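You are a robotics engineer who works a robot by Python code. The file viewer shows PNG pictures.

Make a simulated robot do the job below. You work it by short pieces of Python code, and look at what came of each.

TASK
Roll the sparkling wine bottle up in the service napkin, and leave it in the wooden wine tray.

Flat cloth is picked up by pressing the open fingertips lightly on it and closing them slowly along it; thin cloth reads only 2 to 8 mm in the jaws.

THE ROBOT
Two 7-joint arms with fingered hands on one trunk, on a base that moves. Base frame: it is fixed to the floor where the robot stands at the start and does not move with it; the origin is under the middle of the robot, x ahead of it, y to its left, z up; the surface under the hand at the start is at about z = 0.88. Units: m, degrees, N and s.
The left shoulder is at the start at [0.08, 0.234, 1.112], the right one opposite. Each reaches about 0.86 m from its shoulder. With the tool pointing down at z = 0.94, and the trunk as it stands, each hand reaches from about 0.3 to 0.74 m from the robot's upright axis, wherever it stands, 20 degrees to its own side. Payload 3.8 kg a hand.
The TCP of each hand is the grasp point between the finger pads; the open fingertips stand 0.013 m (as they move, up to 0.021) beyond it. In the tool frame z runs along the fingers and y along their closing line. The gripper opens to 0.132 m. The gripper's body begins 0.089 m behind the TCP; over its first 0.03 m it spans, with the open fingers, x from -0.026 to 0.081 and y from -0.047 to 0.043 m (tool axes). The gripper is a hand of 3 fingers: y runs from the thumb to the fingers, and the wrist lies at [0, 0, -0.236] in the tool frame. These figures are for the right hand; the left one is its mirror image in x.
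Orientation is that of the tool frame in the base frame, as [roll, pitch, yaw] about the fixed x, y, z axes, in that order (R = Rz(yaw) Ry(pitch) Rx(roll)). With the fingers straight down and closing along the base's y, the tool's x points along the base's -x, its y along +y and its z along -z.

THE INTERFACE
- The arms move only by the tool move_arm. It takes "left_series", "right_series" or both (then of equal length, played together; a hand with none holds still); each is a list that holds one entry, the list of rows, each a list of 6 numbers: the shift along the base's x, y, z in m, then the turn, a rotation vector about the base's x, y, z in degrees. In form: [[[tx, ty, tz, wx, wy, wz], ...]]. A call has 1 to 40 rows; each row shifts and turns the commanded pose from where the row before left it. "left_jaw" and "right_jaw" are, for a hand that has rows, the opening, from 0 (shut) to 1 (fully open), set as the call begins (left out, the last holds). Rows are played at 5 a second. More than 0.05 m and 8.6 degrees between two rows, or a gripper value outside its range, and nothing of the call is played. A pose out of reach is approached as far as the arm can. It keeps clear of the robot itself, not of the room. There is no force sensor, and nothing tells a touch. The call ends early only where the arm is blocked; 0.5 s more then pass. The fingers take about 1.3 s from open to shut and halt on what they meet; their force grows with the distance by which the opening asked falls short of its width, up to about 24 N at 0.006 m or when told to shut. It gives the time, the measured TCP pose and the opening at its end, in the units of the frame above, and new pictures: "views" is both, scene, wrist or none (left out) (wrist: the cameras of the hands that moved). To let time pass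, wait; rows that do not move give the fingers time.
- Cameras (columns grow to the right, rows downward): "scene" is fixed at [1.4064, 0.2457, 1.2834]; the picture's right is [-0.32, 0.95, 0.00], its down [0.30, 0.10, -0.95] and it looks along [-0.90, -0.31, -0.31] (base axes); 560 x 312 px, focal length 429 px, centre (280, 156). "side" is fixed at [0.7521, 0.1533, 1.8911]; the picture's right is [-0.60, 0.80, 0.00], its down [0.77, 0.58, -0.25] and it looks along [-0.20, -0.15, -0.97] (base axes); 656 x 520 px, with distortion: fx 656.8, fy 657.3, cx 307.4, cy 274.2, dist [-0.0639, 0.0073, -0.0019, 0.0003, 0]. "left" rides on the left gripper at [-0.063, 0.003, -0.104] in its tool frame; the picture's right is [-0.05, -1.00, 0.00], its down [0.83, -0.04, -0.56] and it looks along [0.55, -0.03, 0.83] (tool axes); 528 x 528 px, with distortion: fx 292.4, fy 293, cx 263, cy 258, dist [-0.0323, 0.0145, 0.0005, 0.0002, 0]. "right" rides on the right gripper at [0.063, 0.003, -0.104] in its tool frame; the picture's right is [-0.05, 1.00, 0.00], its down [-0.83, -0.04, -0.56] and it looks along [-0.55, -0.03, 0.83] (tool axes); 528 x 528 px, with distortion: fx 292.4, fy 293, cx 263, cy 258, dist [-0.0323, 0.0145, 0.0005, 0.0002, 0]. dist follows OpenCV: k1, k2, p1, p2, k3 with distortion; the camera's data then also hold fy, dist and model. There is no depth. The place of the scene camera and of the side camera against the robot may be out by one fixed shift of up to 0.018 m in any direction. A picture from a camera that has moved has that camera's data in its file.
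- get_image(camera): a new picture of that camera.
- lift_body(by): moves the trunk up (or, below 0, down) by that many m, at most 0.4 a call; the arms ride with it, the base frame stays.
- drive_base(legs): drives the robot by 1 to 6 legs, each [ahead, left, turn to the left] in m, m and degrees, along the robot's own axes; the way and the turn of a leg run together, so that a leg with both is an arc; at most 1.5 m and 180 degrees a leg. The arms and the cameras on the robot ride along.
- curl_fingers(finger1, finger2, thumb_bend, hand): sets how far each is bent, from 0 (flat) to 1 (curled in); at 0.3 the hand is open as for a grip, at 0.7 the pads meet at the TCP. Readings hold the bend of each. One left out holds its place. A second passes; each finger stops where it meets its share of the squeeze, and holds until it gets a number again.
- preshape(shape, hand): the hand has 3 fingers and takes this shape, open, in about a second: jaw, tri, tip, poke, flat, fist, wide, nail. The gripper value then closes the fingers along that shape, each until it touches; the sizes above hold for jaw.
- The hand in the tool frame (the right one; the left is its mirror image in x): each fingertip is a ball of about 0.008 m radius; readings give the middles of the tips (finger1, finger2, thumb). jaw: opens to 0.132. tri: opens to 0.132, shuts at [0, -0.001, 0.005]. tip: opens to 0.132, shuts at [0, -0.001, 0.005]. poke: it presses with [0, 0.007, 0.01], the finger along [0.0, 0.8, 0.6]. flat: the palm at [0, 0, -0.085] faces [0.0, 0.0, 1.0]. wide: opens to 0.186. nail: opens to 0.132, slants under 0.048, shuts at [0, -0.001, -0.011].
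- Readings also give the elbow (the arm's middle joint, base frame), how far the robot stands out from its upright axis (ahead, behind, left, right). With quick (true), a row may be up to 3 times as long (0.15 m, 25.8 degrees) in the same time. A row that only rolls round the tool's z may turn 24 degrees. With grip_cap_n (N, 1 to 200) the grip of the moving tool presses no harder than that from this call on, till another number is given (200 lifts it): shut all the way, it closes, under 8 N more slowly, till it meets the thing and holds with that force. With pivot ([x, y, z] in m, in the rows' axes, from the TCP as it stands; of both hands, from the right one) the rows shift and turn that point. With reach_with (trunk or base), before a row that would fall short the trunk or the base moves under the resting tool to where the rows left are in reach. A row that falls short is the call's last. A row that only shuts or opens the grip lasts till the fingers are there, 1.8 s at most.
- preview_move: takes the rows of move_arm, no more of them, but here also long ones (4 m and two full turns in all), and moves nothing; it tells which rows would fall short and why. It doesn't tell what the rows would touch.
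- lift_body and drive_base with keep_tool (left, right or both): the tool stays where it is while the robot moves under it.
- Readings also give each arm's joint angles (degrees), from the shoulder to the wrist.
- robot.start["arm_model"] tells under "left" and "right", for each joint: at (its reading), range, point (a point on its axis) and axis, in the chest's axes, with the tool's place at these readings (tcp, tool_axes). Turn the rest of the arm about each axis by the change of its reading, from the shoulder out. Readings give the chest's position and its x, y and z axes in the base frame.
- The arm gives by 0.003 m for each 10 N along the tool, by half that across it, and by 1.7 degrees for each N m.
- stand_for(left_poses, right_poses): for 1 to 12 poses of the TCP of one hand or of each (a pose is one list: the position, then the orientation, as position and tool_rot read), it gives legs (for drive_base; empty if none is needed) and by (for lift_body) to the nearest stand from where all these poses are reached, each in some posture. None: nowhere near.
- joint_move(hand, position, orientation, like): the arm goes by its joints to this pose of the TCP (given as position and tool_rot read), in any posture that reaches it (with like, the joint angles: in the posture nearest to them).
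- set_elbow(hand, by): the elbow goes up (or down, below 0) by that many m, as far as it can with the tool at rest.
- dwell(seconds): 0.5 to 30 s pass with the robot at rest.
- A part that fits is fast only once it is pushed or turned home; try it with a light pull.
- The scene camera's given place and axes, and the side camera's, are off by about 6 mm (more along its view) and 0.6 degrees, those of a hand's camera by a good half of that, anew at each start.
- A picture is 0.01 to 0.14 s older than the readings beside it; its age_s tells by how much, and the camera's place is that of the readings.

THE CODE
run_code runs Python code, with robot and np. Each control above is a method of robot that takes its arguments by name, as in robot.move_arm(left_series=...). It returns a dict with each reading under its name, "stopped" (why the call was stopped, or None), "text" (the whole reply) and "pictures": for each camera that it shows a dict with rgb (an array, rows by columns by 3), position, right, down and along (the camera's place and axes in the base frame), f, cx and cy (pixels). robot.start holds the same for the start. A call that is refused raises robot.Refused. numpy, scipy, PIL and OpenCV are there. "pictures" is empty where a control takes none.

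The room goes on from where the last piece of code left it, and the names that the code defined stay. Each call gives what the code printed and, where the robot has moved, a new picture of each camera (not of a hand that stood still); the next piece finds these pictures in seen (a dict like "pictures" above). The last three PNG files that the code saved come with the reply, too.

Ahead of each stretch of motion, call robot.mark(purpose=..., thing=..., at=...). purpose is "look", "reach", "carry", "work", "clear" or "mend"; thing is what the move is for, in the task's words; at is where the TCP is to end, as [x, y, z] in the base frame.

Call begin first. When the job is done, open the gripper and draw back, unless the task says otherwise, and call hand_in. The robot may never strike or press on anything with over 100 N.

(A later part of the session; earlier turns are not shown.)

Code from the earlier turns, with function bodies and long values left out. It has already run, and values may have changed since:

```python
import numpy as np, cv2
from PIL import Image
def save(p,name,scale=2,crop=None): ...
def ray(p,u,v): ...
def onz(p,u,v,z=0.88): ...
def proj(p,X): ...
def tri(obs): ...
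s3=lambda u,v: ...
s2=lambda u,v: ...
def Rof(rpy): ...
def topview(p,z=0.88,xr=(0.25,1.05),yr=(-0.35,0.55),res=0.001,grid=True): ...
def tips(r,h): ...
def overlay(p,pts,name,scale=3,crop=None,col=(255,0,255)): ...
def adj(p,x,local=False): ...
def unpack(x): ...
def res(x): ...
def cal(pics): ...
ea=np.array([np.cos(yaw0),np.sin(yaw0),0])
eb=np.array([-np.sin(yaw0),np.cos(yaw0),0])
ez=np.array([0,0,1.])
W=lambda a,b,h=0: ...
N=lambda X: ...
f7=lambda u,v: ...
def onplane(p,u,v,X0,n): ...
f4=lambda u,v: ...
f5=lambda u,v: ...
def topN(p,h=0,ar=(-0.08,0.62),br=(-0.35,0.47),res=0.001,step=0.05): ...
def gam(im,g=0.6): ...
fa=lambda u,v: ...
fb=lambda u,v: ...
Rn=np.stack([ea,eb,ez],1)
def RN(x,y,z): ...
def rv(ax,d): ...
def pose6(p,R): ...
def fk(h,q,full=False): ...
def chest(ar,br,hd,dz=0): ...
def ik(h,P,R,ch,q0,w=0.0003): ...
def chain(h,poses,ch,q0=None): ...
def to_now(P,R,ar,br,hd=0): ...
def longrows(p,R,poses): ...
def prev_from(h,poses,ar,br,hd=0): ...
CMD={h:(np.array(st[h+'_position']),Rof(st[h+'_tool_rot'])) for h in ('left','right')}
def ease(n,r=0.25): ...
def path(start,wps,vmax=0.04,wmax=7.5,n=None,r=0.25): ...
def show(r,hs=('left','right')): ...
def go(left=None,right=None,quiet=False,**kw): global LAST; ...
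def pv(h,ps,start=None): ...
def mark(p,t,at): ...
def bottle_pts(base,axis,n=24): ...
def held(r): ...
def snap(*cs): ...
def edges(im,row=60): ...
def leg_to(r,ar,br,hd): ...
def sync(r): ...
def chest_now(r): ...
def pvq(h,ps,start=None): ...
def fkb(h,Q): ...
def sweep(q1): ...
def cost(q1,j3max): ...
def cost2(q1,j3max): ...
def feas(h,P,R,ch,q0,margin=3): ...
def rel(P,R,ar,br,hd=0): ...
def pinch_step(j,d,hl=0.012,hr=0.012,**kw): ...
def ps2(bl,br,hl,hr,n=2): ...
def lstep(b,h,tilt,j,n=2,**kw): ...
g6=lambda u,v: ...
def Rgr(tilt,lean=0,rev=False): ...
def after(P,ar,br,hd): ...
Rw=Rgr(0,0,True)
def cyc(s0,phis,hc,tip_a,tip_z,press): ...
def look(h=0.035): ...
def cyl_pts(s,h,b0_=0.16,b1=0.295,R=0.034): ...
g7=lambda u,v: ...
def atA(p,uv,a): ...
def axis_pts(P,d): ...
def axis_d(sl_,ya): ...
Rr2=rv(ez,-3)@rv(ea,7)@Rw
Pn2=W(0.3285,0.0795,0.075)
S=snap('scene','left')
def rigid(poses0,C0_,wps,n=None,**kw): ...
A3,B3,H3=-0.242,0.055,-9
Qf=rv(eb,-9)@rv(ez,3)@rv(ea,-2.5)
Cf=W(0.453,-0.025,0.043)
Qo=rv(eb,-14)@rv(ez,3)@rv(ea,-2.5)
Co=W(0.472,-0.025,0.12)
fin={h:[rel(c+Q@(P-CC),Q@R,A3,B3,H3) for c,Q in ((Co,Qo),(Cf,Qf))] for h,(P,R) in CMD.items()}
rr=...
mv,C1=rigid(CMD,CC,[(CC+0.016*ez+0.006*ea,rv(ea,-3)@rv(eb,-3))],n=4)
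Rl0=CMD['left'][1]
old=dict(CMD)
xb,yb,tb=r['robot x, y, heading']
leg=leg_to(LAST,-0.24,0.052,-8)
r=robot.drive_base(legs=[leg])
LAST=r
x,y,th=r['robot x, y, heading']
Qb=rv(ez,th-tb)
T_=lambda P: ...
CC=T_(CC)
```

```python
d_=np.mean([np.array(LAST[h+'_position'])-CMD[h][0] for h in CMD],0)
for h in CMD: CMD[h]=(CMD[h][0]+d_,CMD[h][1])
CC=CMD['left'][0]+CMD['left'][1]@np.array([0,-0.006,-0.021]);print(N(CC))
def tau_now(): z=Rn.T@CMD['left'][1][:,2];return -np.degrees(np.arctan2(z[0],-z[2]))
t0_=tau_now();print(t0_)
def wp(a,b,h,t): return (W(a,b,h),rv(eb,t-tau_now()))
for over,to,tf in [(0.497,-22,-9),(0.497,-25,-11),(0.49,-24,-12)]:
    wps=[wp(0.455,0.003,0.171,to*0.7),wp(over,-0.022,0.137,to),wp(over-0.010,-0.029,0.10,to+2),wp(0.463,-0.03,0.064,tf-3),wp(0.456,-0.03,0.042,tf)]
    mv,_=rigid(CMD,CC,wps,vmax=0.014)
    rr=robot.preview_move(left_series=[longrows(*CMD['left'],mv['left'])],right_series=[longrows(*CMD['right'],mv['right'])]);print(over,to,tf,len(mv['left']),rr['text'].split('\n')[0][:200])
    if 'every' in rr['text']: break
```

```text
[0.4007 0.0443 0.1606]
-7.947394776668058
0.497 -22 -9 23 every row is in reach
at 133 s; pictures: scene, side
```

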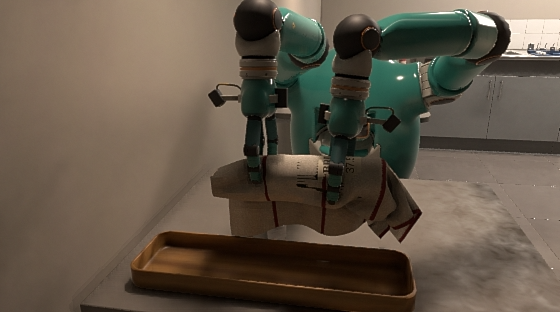

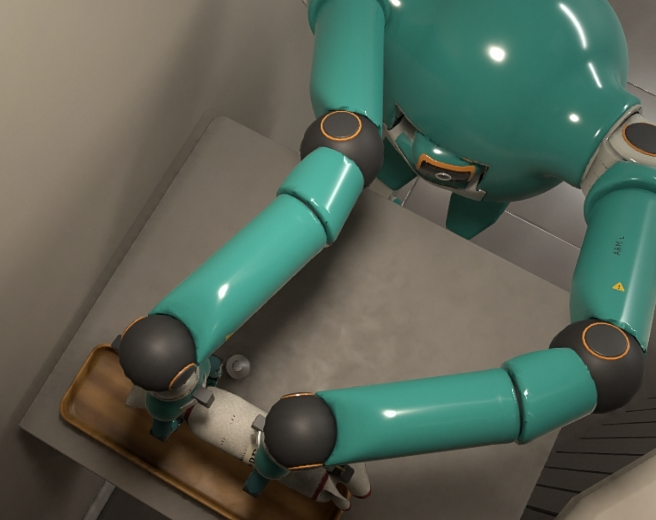

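```python
mv,C1=rigid(CMD,CC,[wp(0.455,0.003,0.173,-15),wp(0.497,-0.022,0.142,-22)],vmax=0.016)
r=go(**mv,views='both');CC=C1
print(r['left_fingertips'],r['right_fingertips'])
save(r['pictures']['scene'],'a.png',5,(120,130,440,312))
```

```text
t 137.5 stopped None chest [0.181, 0.0425, 1.0993] base [0.151, 0.0394, -0.1]
left N [ 0.5013 -0.0243  0.1199] meas-cmd [ 0.0021 -0.0004 -0.0005] rot err [-0.2 -0.1  0.1] gap 0.0432 q [130  22 -98  28 -72  72  39] elbow [0.17 0.17 0.31]
right N [ 0.4976 -0.1485  0.1457] meas-cmd [ 0.0014 -0.0034 -0.0022] rot err [-0.3  0.2  0.3] gap 0.0318 q [134   6 118  26  82  78 -11] elbow [ 0.12 -0.13  0.31]
[[-0.012, 0.0258, 0.0055], [0.0118, 0.0256, 0.0061], [0.0006, -0.0356, 0.0024]] [[0.012, 0.0197, 0.0048], [-0.0118, 0.0304, 0.006], [0.0005, -0.025, 0.0037]]
at 138 s; pictures: scene, right, left, side, a.png
```

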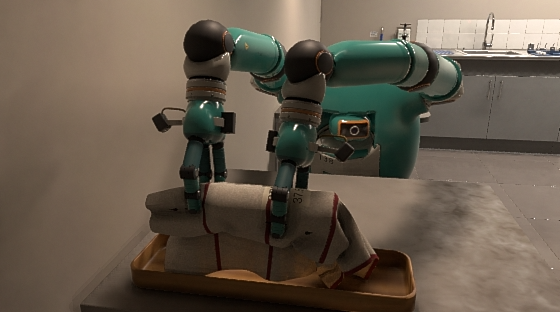

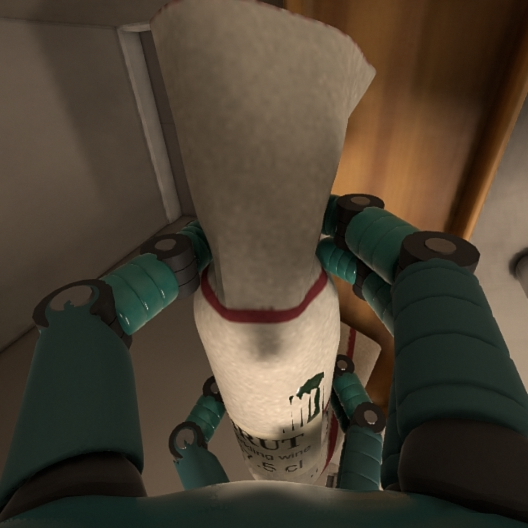

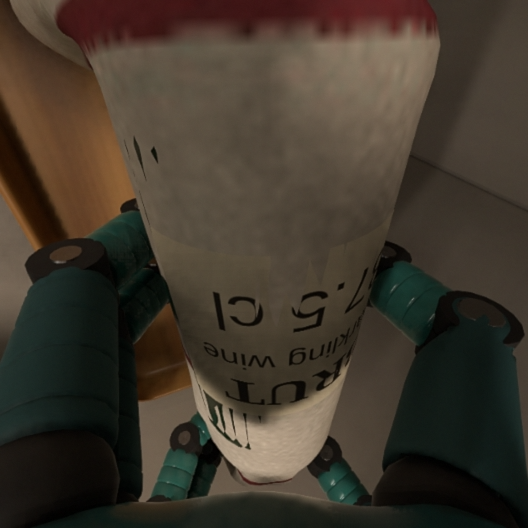

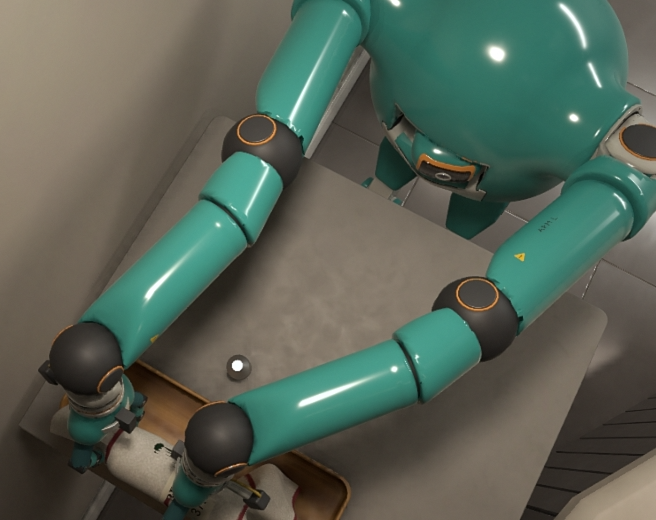

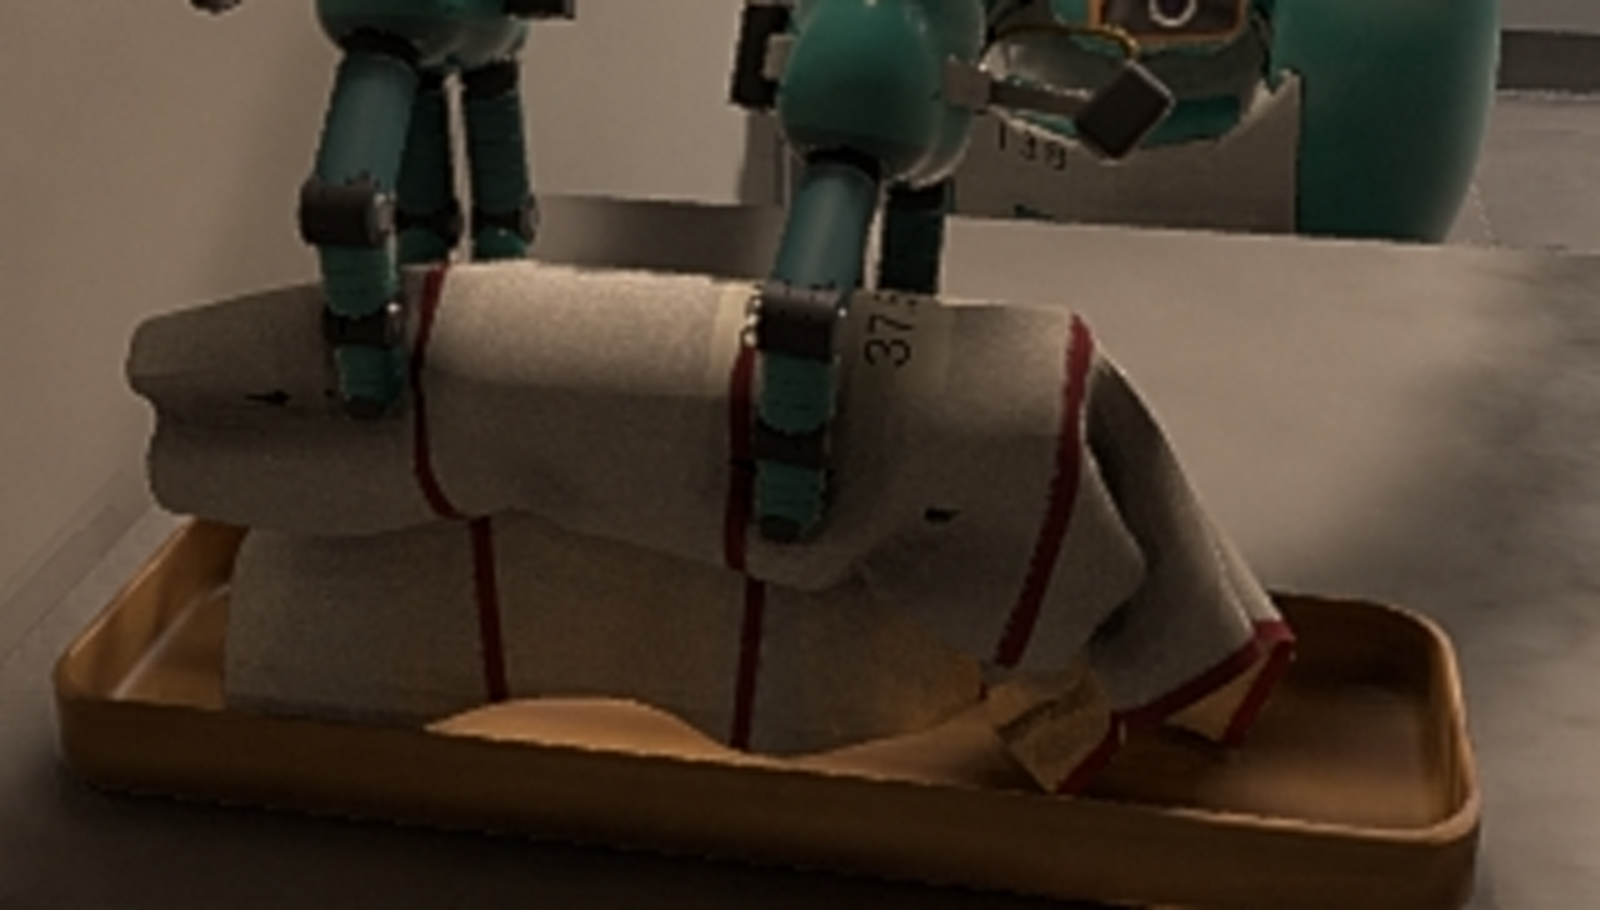

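```python
mv,C1=rigid(CMD,CC,[wp(0.487,-0.026,0.10,-20),wp(0.464,-0.028,0.065,-12),wp(0.456,-0.028,0.046,-9)],vmax=0.012)
r=go(**mv,views='both');CC=C1
print(r['left_fingertips'],r['right_fingertips'],N(tips(r,'left')),N(tips(r,'right')))
save(r['pictures']['scene'],'a.png',5,(120,130,440,312))
```

```text
t 142.6 stopped None chest [0.1807, 0.0426, 1.0994] base [0.151, 0.0394, -0.1]
left N [ 0.455  -0.03    0.0246] meas-cmd [ 0.0017 -0.0002  0.0002] rot err [-0.3 -0.3  0.2] gap 0.0426 q [122  20 -97  30 -69  76  40] elbow [0.18 0.17 0.27]
right N [ 0.4561 -0.1538  0.051 ] meas-cmd [-0.0004 -0.0027 -0.0009] rot err [-0.4  0.   0.4] gap 0.0314 q [127   3 119  30  80  83 -13] elbow [ 0.12 -0.12  0.27]
[[-0.0117, 0.0249, 0.0057], [0.0118, 0.0256, 0.0061], [0.0006, -0.0356, 0.0024]] [[0.012, 0.0197, 0.0048], [-0.0118, 0.0304, 0.006], [0.0005, -0.025, 0.0037]] [[ 0.4318 -0.0184  0.0138]
 [ 0.4303 -0.0418  0.0155]
 [ 0.4905 -0.0316  0.0281]] [[ 0.4375 -0.1657  0.0429]
 [ 0.427  -0.1419  0.0406]
 [ 0.4814 -0.1542  0.0512]]
at 143 s; pictures: scene, right, left, side, a.png
```

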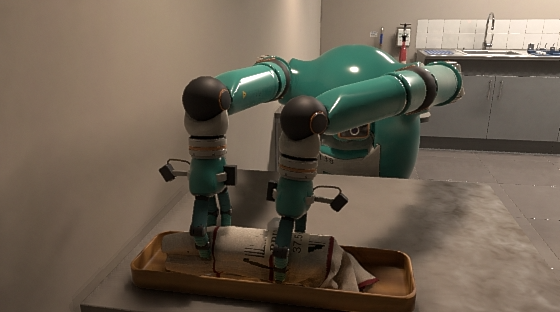

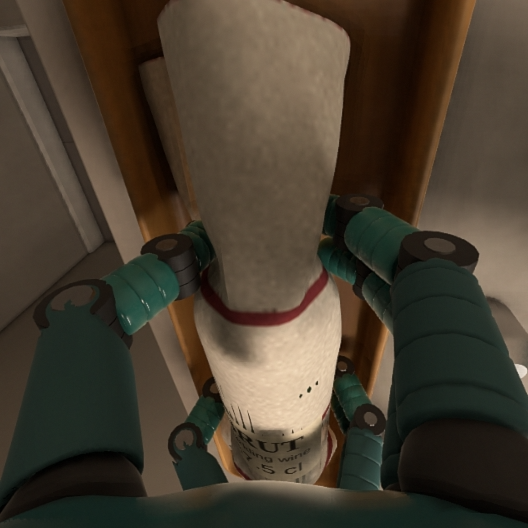

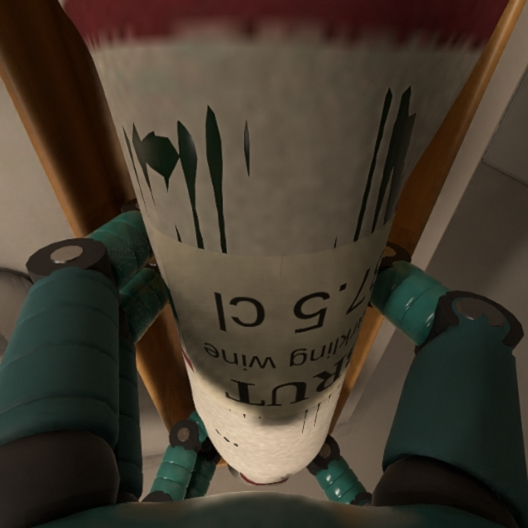

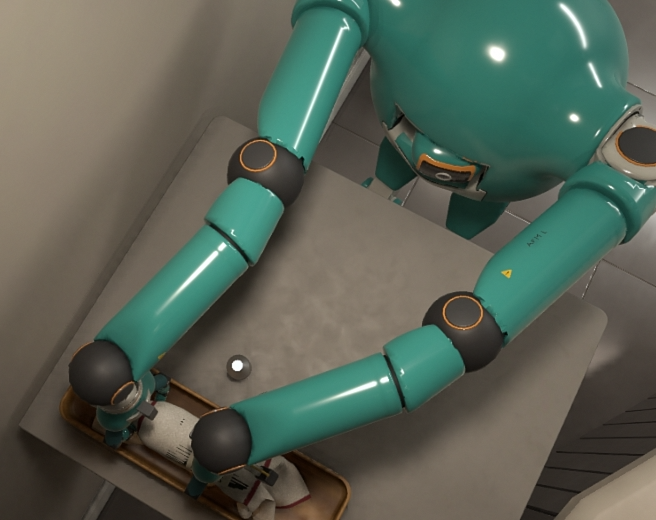

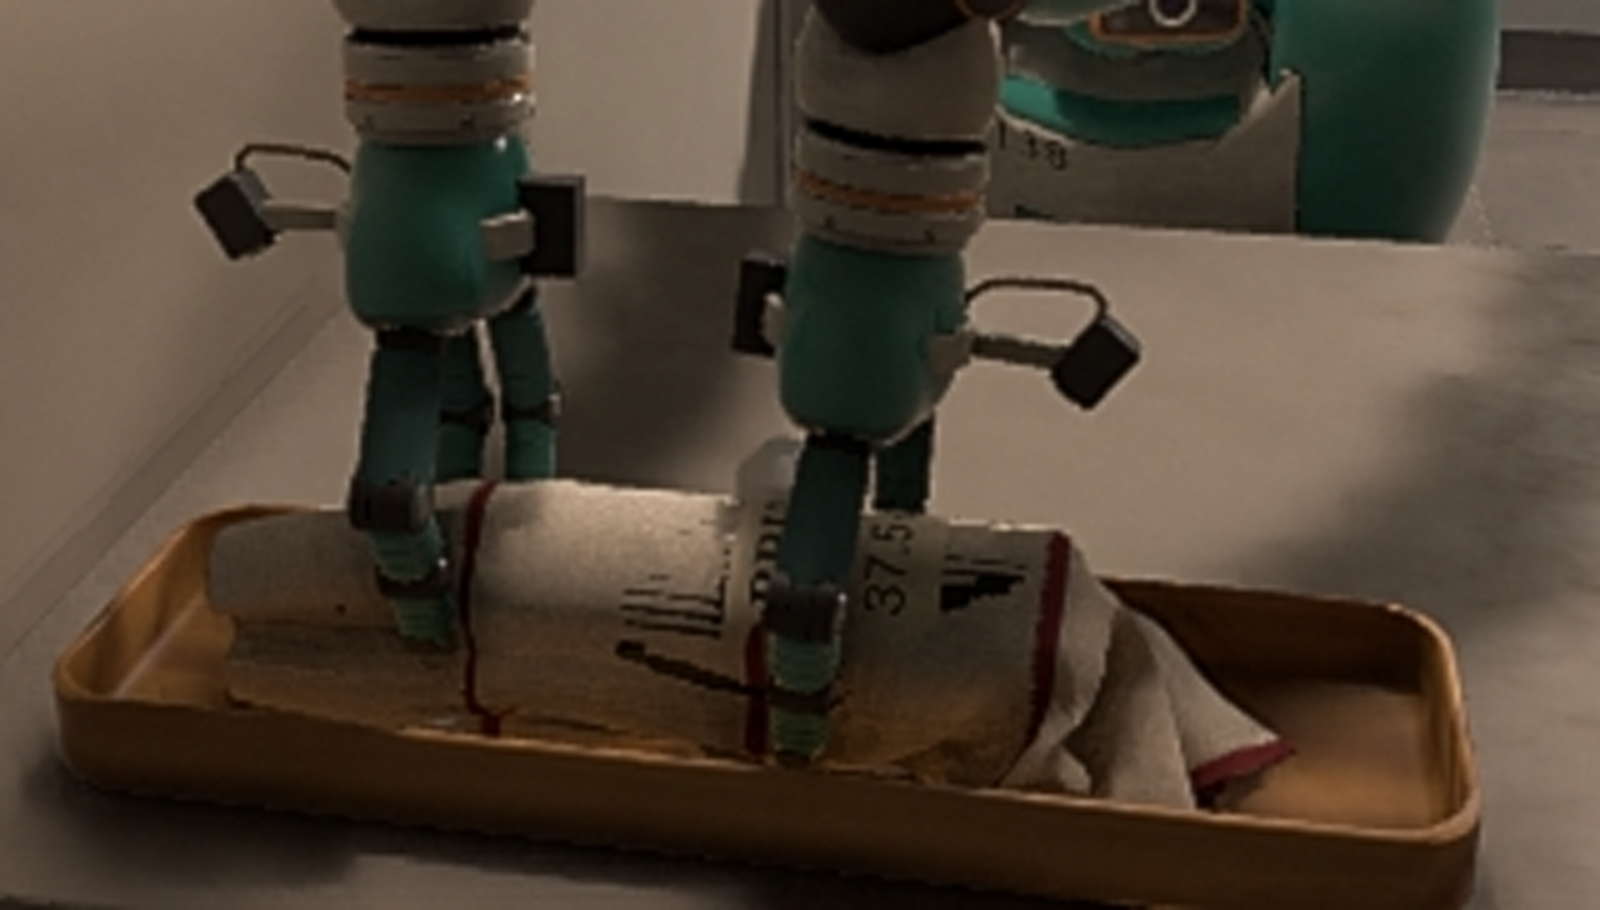

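```python
Pl,Rl_=CMD['left'];Pr,Rr_=CMD['right']
r=go(left=path(CMD['left'],[(Pl+0.002*ea+0.001*ez,Rl_)],n=2),right=path(CMD['right'],[(Pr-0.003*ez,Rr_)],n=2),left_jaw=0.385)
mark('clear','sparkling wine bottle',Pl+0.13*ez-0.05*ea)
r=go(left=path(CMD['left'],[(Pl+0.004*ea+0.004*ez,Rl_)],n=2),right=path(CMD['right'],[(Pr-0.007*ez,Rr_)],n=2),left_jaw=0.48,views='both')
print(r['left_fingertips'],r['right_fingertips'],N(tips(r,'left')),N(tips(r,'right')))
save(r['pictures']['scene'],'a.png',5,(120,130,440,312))
```

```text
t 143.5 stopped None chest [0.1807, 0.0425, 1.0985] base [0.151, 0.0394, -0.1]
left N [ 0.4562 -0.0309  0.025 ] meas-cmd [ 0.0009 -0.0011 -0.0004] rot err [-0.2 -0.3  0. ] gap 0.0539 q [122  20 -97  28 -69  76  39] elbow [0.18 0.16 0.27]
right N [ 0.4554 -0.1533  0.0459] meas-cmd [-0.0012 -0.0022 -0.003 ] rot err [-0.2  0.2  0.6] gap 0.027 q [127   3 119  30  80  83 -13] elbow [ 0.12 -0.12  0.27]
t 144.6 stopped None chest [0.181, 0.0423, 1.0985] base [0.151, 0.0394, -0.1]
left N [ 0.4578 -0.0302  0.027 ] meas-cmd [ 0.0005 -0.0004 -0.0014] rot err [-0.2 -0.3  0. ] gap 0.0631 q [122  18 -96  26 -69  77  38] elbow [0.17 0.16 0.26]
right N [ 0.4571 -0.1535  0.0432] meas-cmd [ 0.0005 -0.0023 -0.0017] rot err [-0.2  0.   0.3] gap 0.0158 q [127   2 119  30  80  82 -13] elbow [ 0.12 -0.12  0.27]
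[[-0.0112, 0.0397, 0.005], [0.0124, 0.0382, 0.005], [0.0, -0.0415, 0.0039]] [[0.0116, 0.0064, 0.0025], [-0.0118, 0.0144, 0.0031], [-0.0005, -0.0088, 0.001]] [[ 0.4199 -0.0186  0.0145]
 [ 0.4205 -0.0421  0.017 ]
 [ 0.4994 -0.0316  0.03  ]] [[ 0.4512 -0.165   0.0394]
 [ 0.4433 -0.1416  0.0382]
 [ 0.466  -0.1529  0.0436]]
at 145 s; pictures: scene, right, left, side, a.png
```

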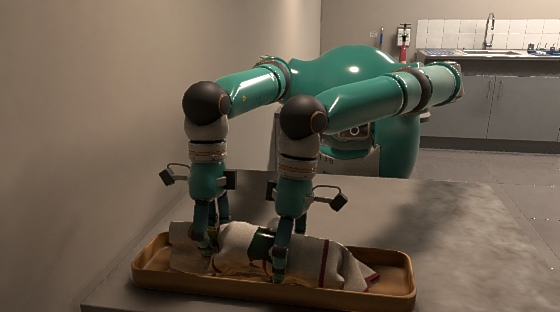

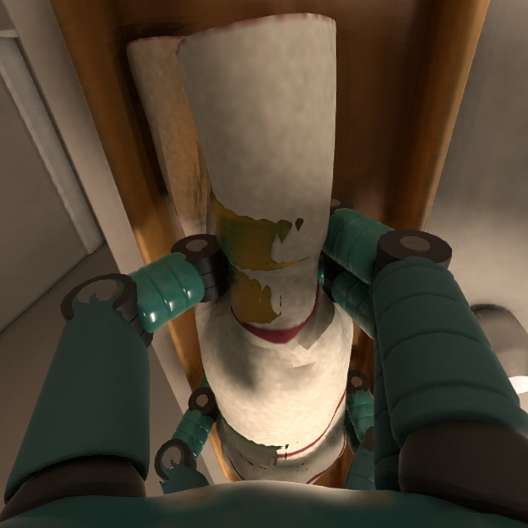

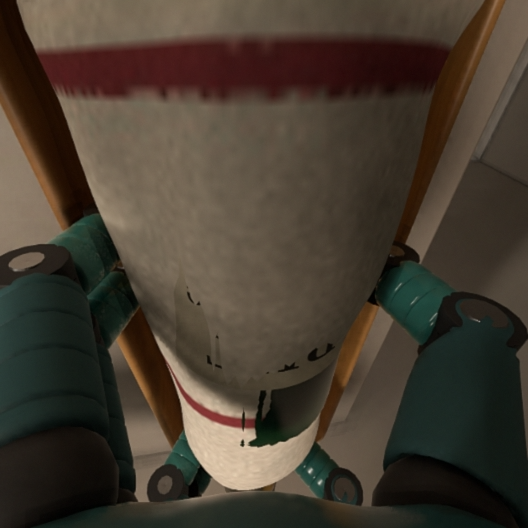

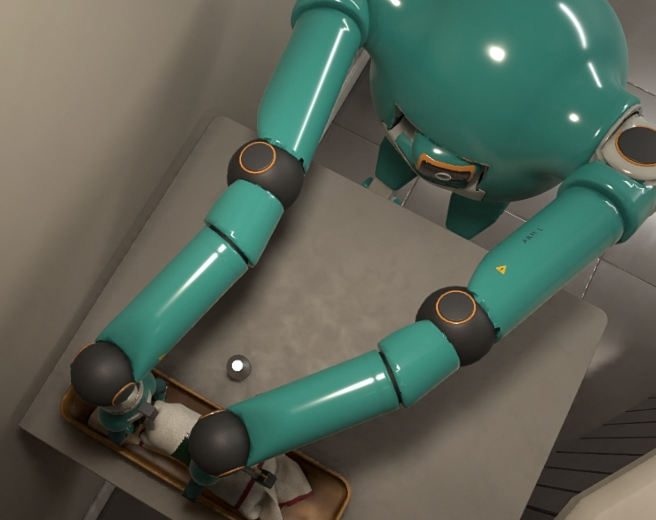

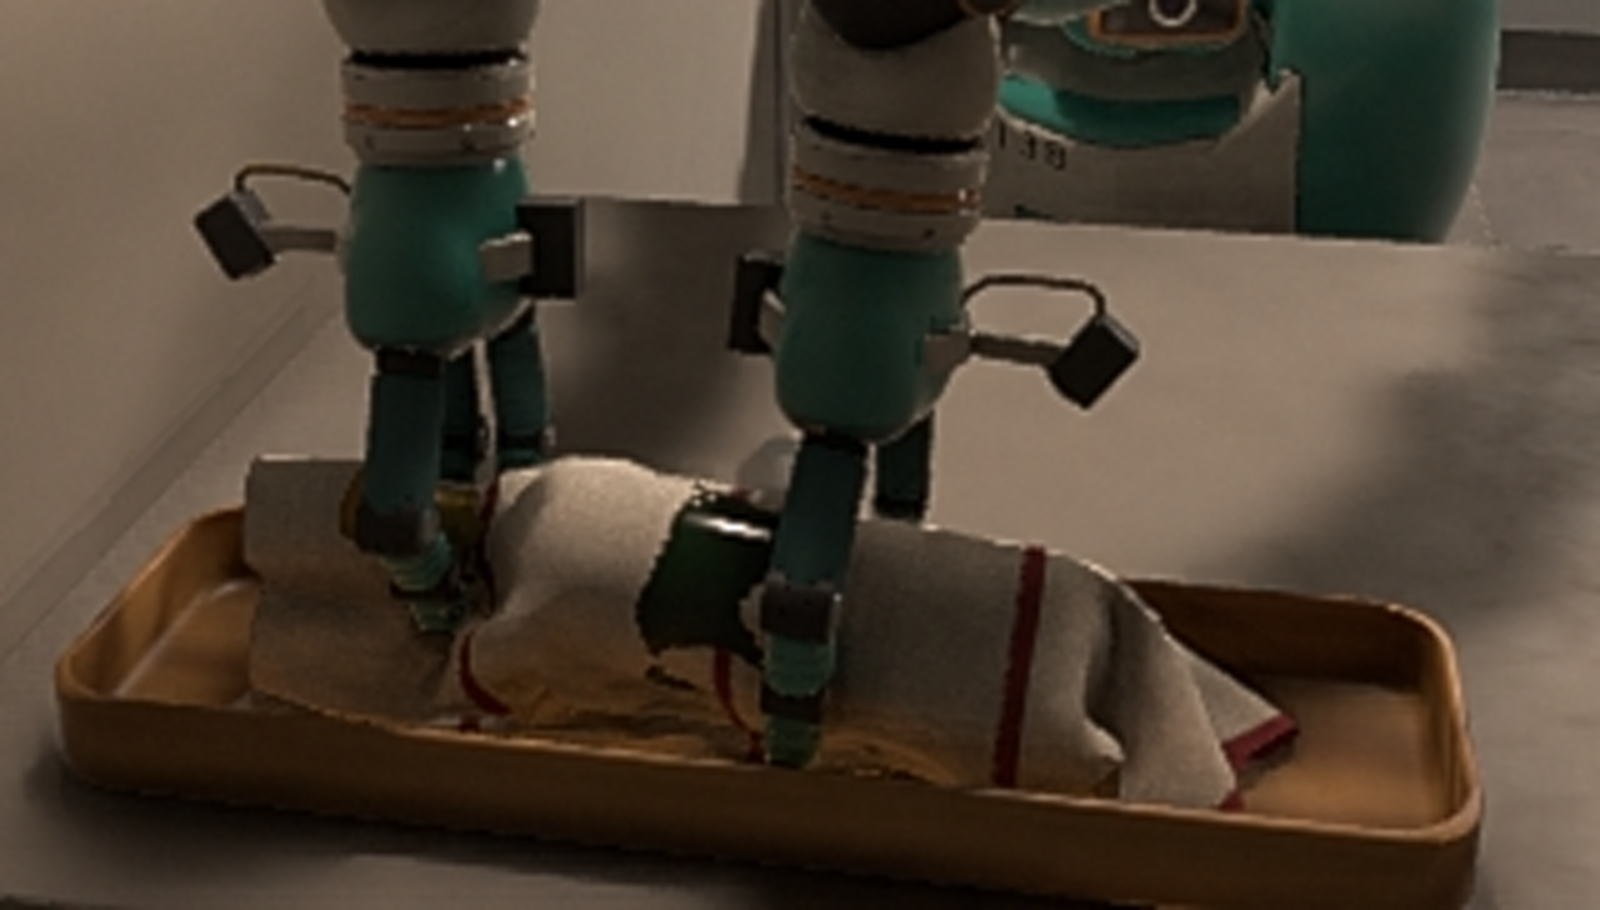

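```python
import inspect
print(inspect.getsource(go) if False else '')
PL,RL=CMD['left']; PR,RR=CMD['right']
print(N(PL),N(PR))
mark('clear','sparkling wine bottle in the service napkin',PR+np.array([0,0,0.12]))
r=go(right=path(CMD['right'],[(PR+np.array([0,0,-0.002]),RR)],n=3),right_jaw=0.3,views='none')
r=go(right=path(CMD['right'],[(PR+np.array([0,0,-0.002]),RR)],n=2),right_jaw=0.48,views='both')
print(r['text'][:1500])
print(tips(r,'right'),tips(r,'left'))
p=snap('scene','side')
```

```text
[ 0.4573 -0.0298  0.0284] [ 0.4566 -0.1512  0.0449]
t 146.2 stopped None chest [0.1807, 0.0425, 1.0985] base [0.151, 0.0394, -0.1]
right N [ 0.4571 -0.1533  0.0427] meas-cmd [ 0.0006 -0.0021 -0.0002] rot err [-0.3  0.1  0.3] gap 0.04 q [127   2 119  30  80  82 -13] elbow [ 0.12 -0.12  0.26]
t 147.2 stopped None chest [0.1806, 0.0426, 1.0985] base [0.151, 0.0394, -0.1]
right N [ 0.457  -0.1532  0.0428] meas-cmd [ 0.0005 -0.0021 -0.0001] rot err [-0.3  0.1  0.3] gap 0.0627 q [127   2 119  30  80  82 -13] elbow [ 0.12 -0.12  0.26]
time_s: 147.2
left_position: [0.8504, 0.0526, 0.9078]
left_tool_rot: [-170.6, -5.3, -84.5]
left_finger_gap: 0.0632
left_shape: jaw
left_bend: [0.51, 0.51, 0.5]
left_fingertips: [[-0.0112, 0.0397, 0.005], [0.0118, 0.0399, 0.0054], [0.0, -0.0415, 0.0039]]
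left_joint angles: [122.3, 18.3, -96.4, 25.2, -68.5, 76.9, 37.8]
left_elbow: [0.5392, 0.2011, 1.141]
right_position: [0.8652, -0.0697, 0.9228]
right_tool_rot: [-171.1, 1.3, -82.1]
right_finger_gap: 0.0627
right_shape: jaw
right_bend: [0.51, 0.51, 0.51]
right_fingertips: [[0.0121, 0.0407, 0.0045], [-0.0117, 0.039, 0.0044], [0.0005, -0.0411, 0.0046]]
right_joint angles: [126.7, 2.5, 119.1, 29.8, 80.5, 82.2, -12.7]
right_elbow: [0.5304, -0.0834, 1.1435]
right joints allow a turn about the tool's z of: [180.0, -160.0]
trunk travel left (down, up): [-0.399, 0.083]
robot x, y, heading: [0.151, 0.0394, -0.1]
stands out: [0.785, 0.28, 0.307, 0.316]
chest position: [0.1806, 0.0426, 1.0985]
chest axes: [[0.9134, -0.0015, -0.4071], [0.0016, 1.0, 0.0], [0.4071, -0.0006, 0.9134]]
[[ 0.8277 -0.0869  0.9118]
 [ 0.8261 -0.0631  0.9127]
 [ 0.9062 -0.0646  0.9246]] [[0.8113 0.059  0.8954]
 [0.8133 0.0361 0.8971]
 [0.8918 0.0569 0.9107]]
at 147 s; pictures: scene, right, side
```

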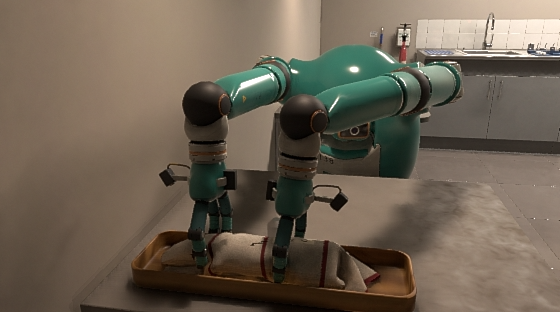

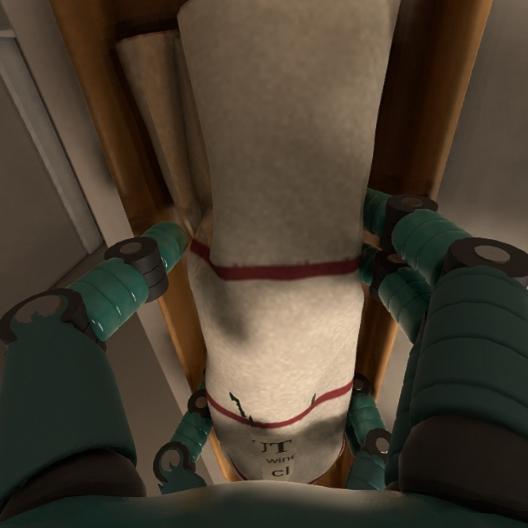

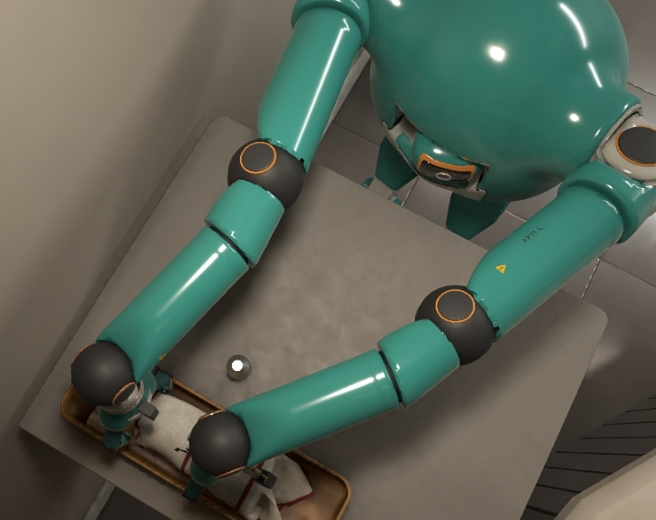

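```python
PL,RL=CMD['left']; PR,RR=CMD['right']
print(pvq('left',[(PL+ez*0.012,RL),(PL+ez*0.07-ea*0.005,RL),(PL+ez*0.14-ea*0.04,RL)]))
print(pvq('right',[(PR+ez*0.012,RR),(PR+ez*0.07-ea*0.005,RR),(PR+ez*0.14-ea*0.04,RR)]))
mark('clear','sparkling wine bottle in the service napkin',PL+ez*0.14-ea*0.04)
r=go(left=path(CMD['left'],[(PL+ez*0.010,RL)],n=4),left_jaw=0.56,right=path(CMD['right'],[(PR+ez*0.008,RR)],n=4),right_jaw=0.56,views='none')
print(N(tips(r,'left')),N(tips(r,'right')))
p=snap('scene','left','right')
save(p['scene'],'a.png',5,(120,130,440,312))
save(p['left'],'l.png',1.5)
```

```text
every row is in reach
every row is in reach
t 149.1 stopped None chest [0.1806, 0.0425, 1.0985] base [0.151, 0.0394, -0.1]
left N [ 0.4585 -0.0302  0.0379] meas-cmd [ 0.0012 -0.0004 -0.0005] rot err [-0.2 -0.3  0. ] gap 0.0734 q [123  18 -96  24 -68  78  37] elbow [0.17 0.16 0.27]
right N [ 0.4574 -0.1533  0.0502] meas-cmd [ 0.0008 -0.0021 -0.0007] rot err [-0.3  0.1  0.3] gap 0.0732 q [127   3 119  28  80  83 -12] elbow [ 0.12 -0.12  0.27]
[[ 0.4148 -0.0178  0.0247]
 [ 0.4123 -0.0414  0.0268]
 [ 0.505  -0.0314  0.0407]] [[ 0.4136 -0.1648  0.0378]
 [ 0.4135 -0.141   0.0391]
 [ 0.5036 -0.1541  0.0537]]
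at 149 s; pictures: scene, right, left, side, a.png, l.png
```

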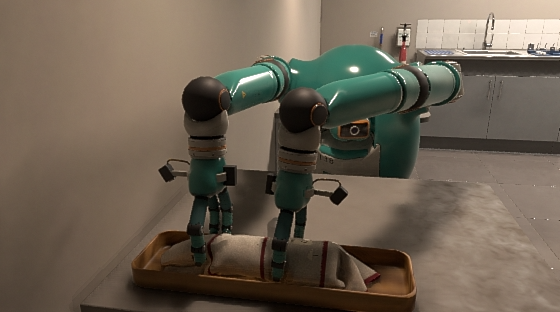

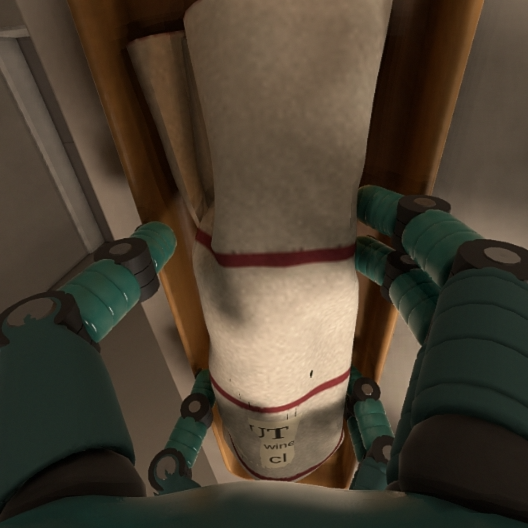

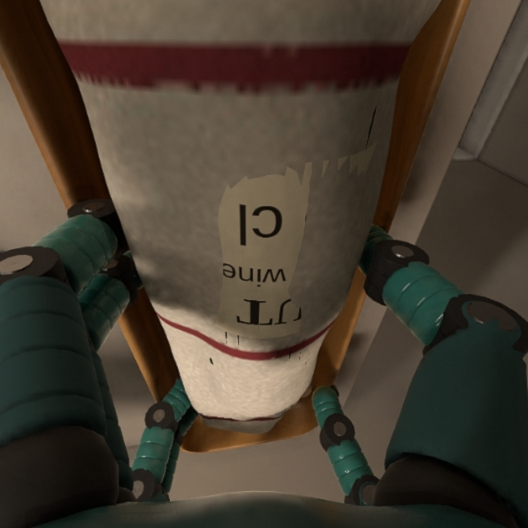

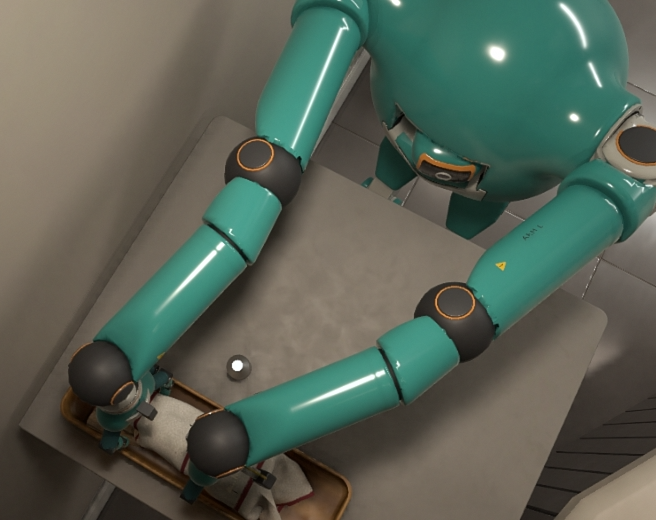

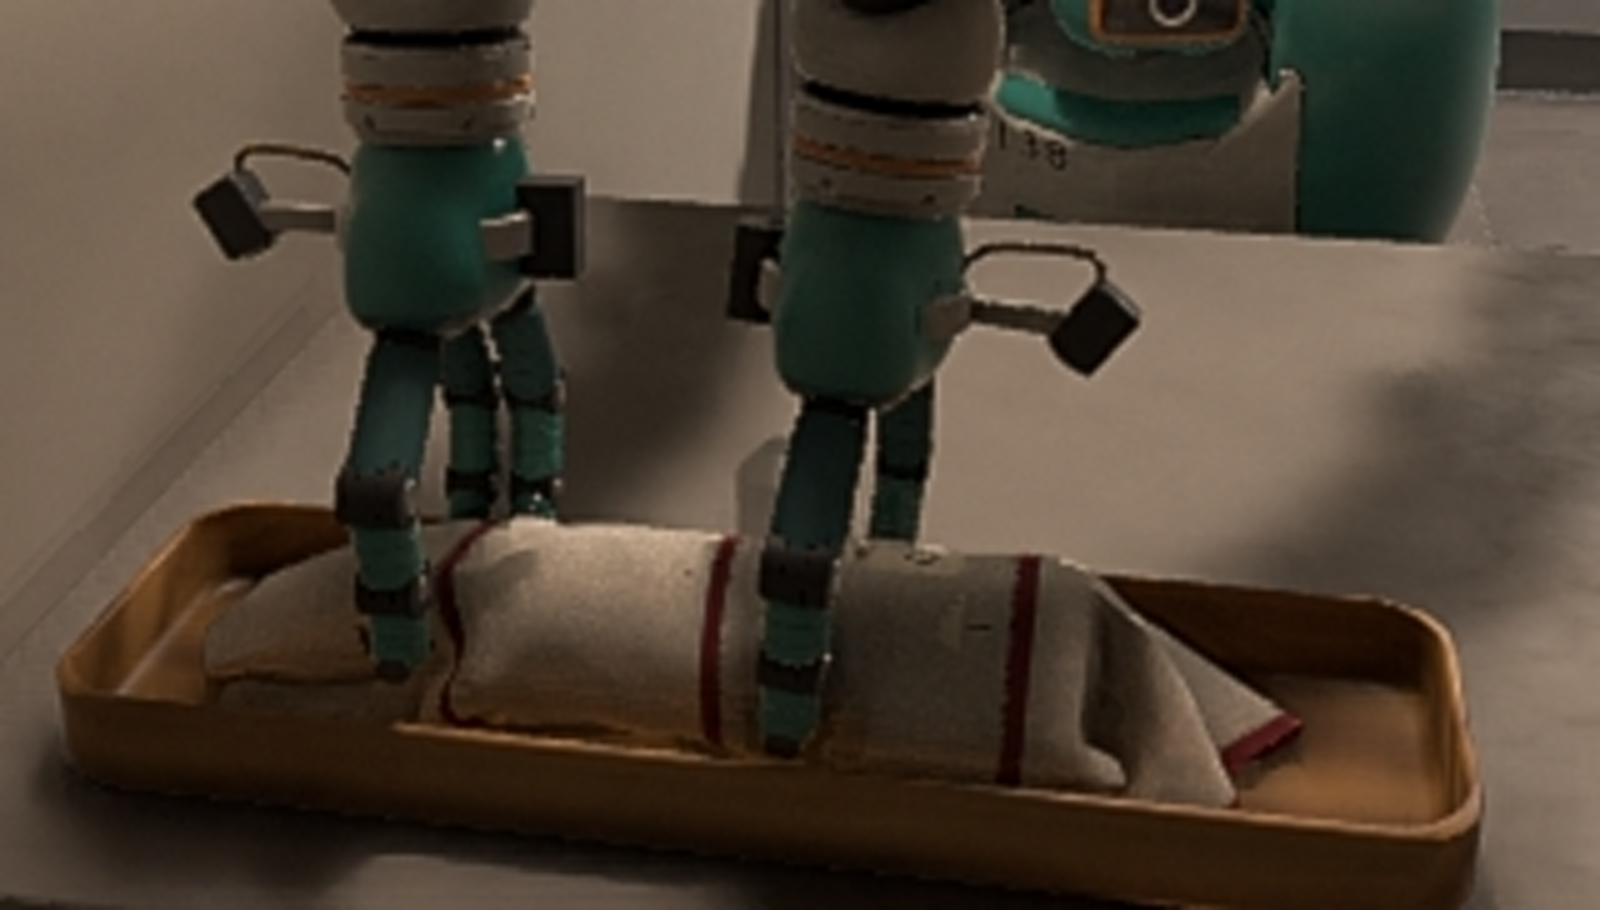

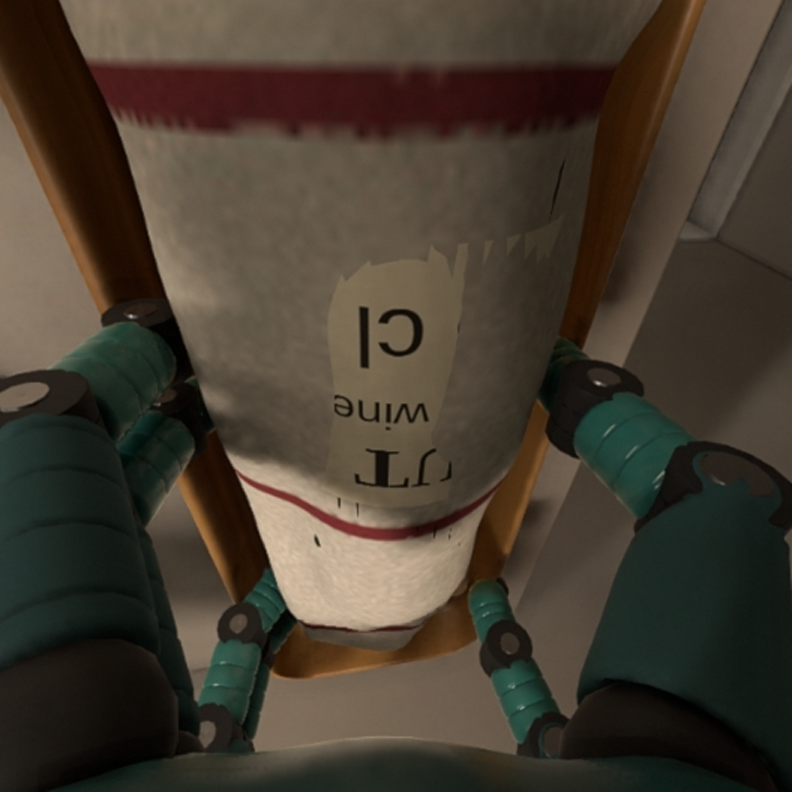

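```python
PL,RL=CMD['left']; PR,RR=CMD['right']
wl=[(PL+ez*0.02,RL),(PL+ez*0.07-ea*0.004,RL),(PL+ez*0.115-ea*0.035,RL)]
wr=[(PR+ez*0.02,RR),(PR+ez*0.065-ea*0.004,RR),(PR+ez*0.105-ea*0.035,RR)]
mark('clear','sparkling wine bottle in the service napkin',wl[-1][0])
r=go(left=path(CMD['left'],wl,n=9),left_jaw=0.66,right=path(CMD['right'],wr,n=9),right_jaw=0.66,views='none')
p=snap('scene','side','left','right')
save(p['scene'],'a.png',5,(120,130,440,312))
save(p['side'],'s.png',4,(40,340,380,520))
```

```text
t 151.6 stopped None chest [0.1792, 0.0423, 1.1017] base [0.151, 0.0394, -0.1]
left N [ 0.4226 -0.0295  0.1536] meas-cmd [0.0003 0.0003 0.0002] rot err [-0.3 -0.1  0.2] gap 0.0828 q [133  26 -93  38 -68  86  45] elbow [0.16 0.19 0.34]
right N [ 0.4211 -0.1524  0.1549] meas-cmd [-0.0005 -0.0012 -0.001 ] rot err [-0.3  0.1  0.3] gap 0.0847 q [139   0 118  43  79  91 -19] elbow [ 0.1  -0.09  0.33]
at 152 s; pictures: scene, right, left, side, a.png, s.png
```

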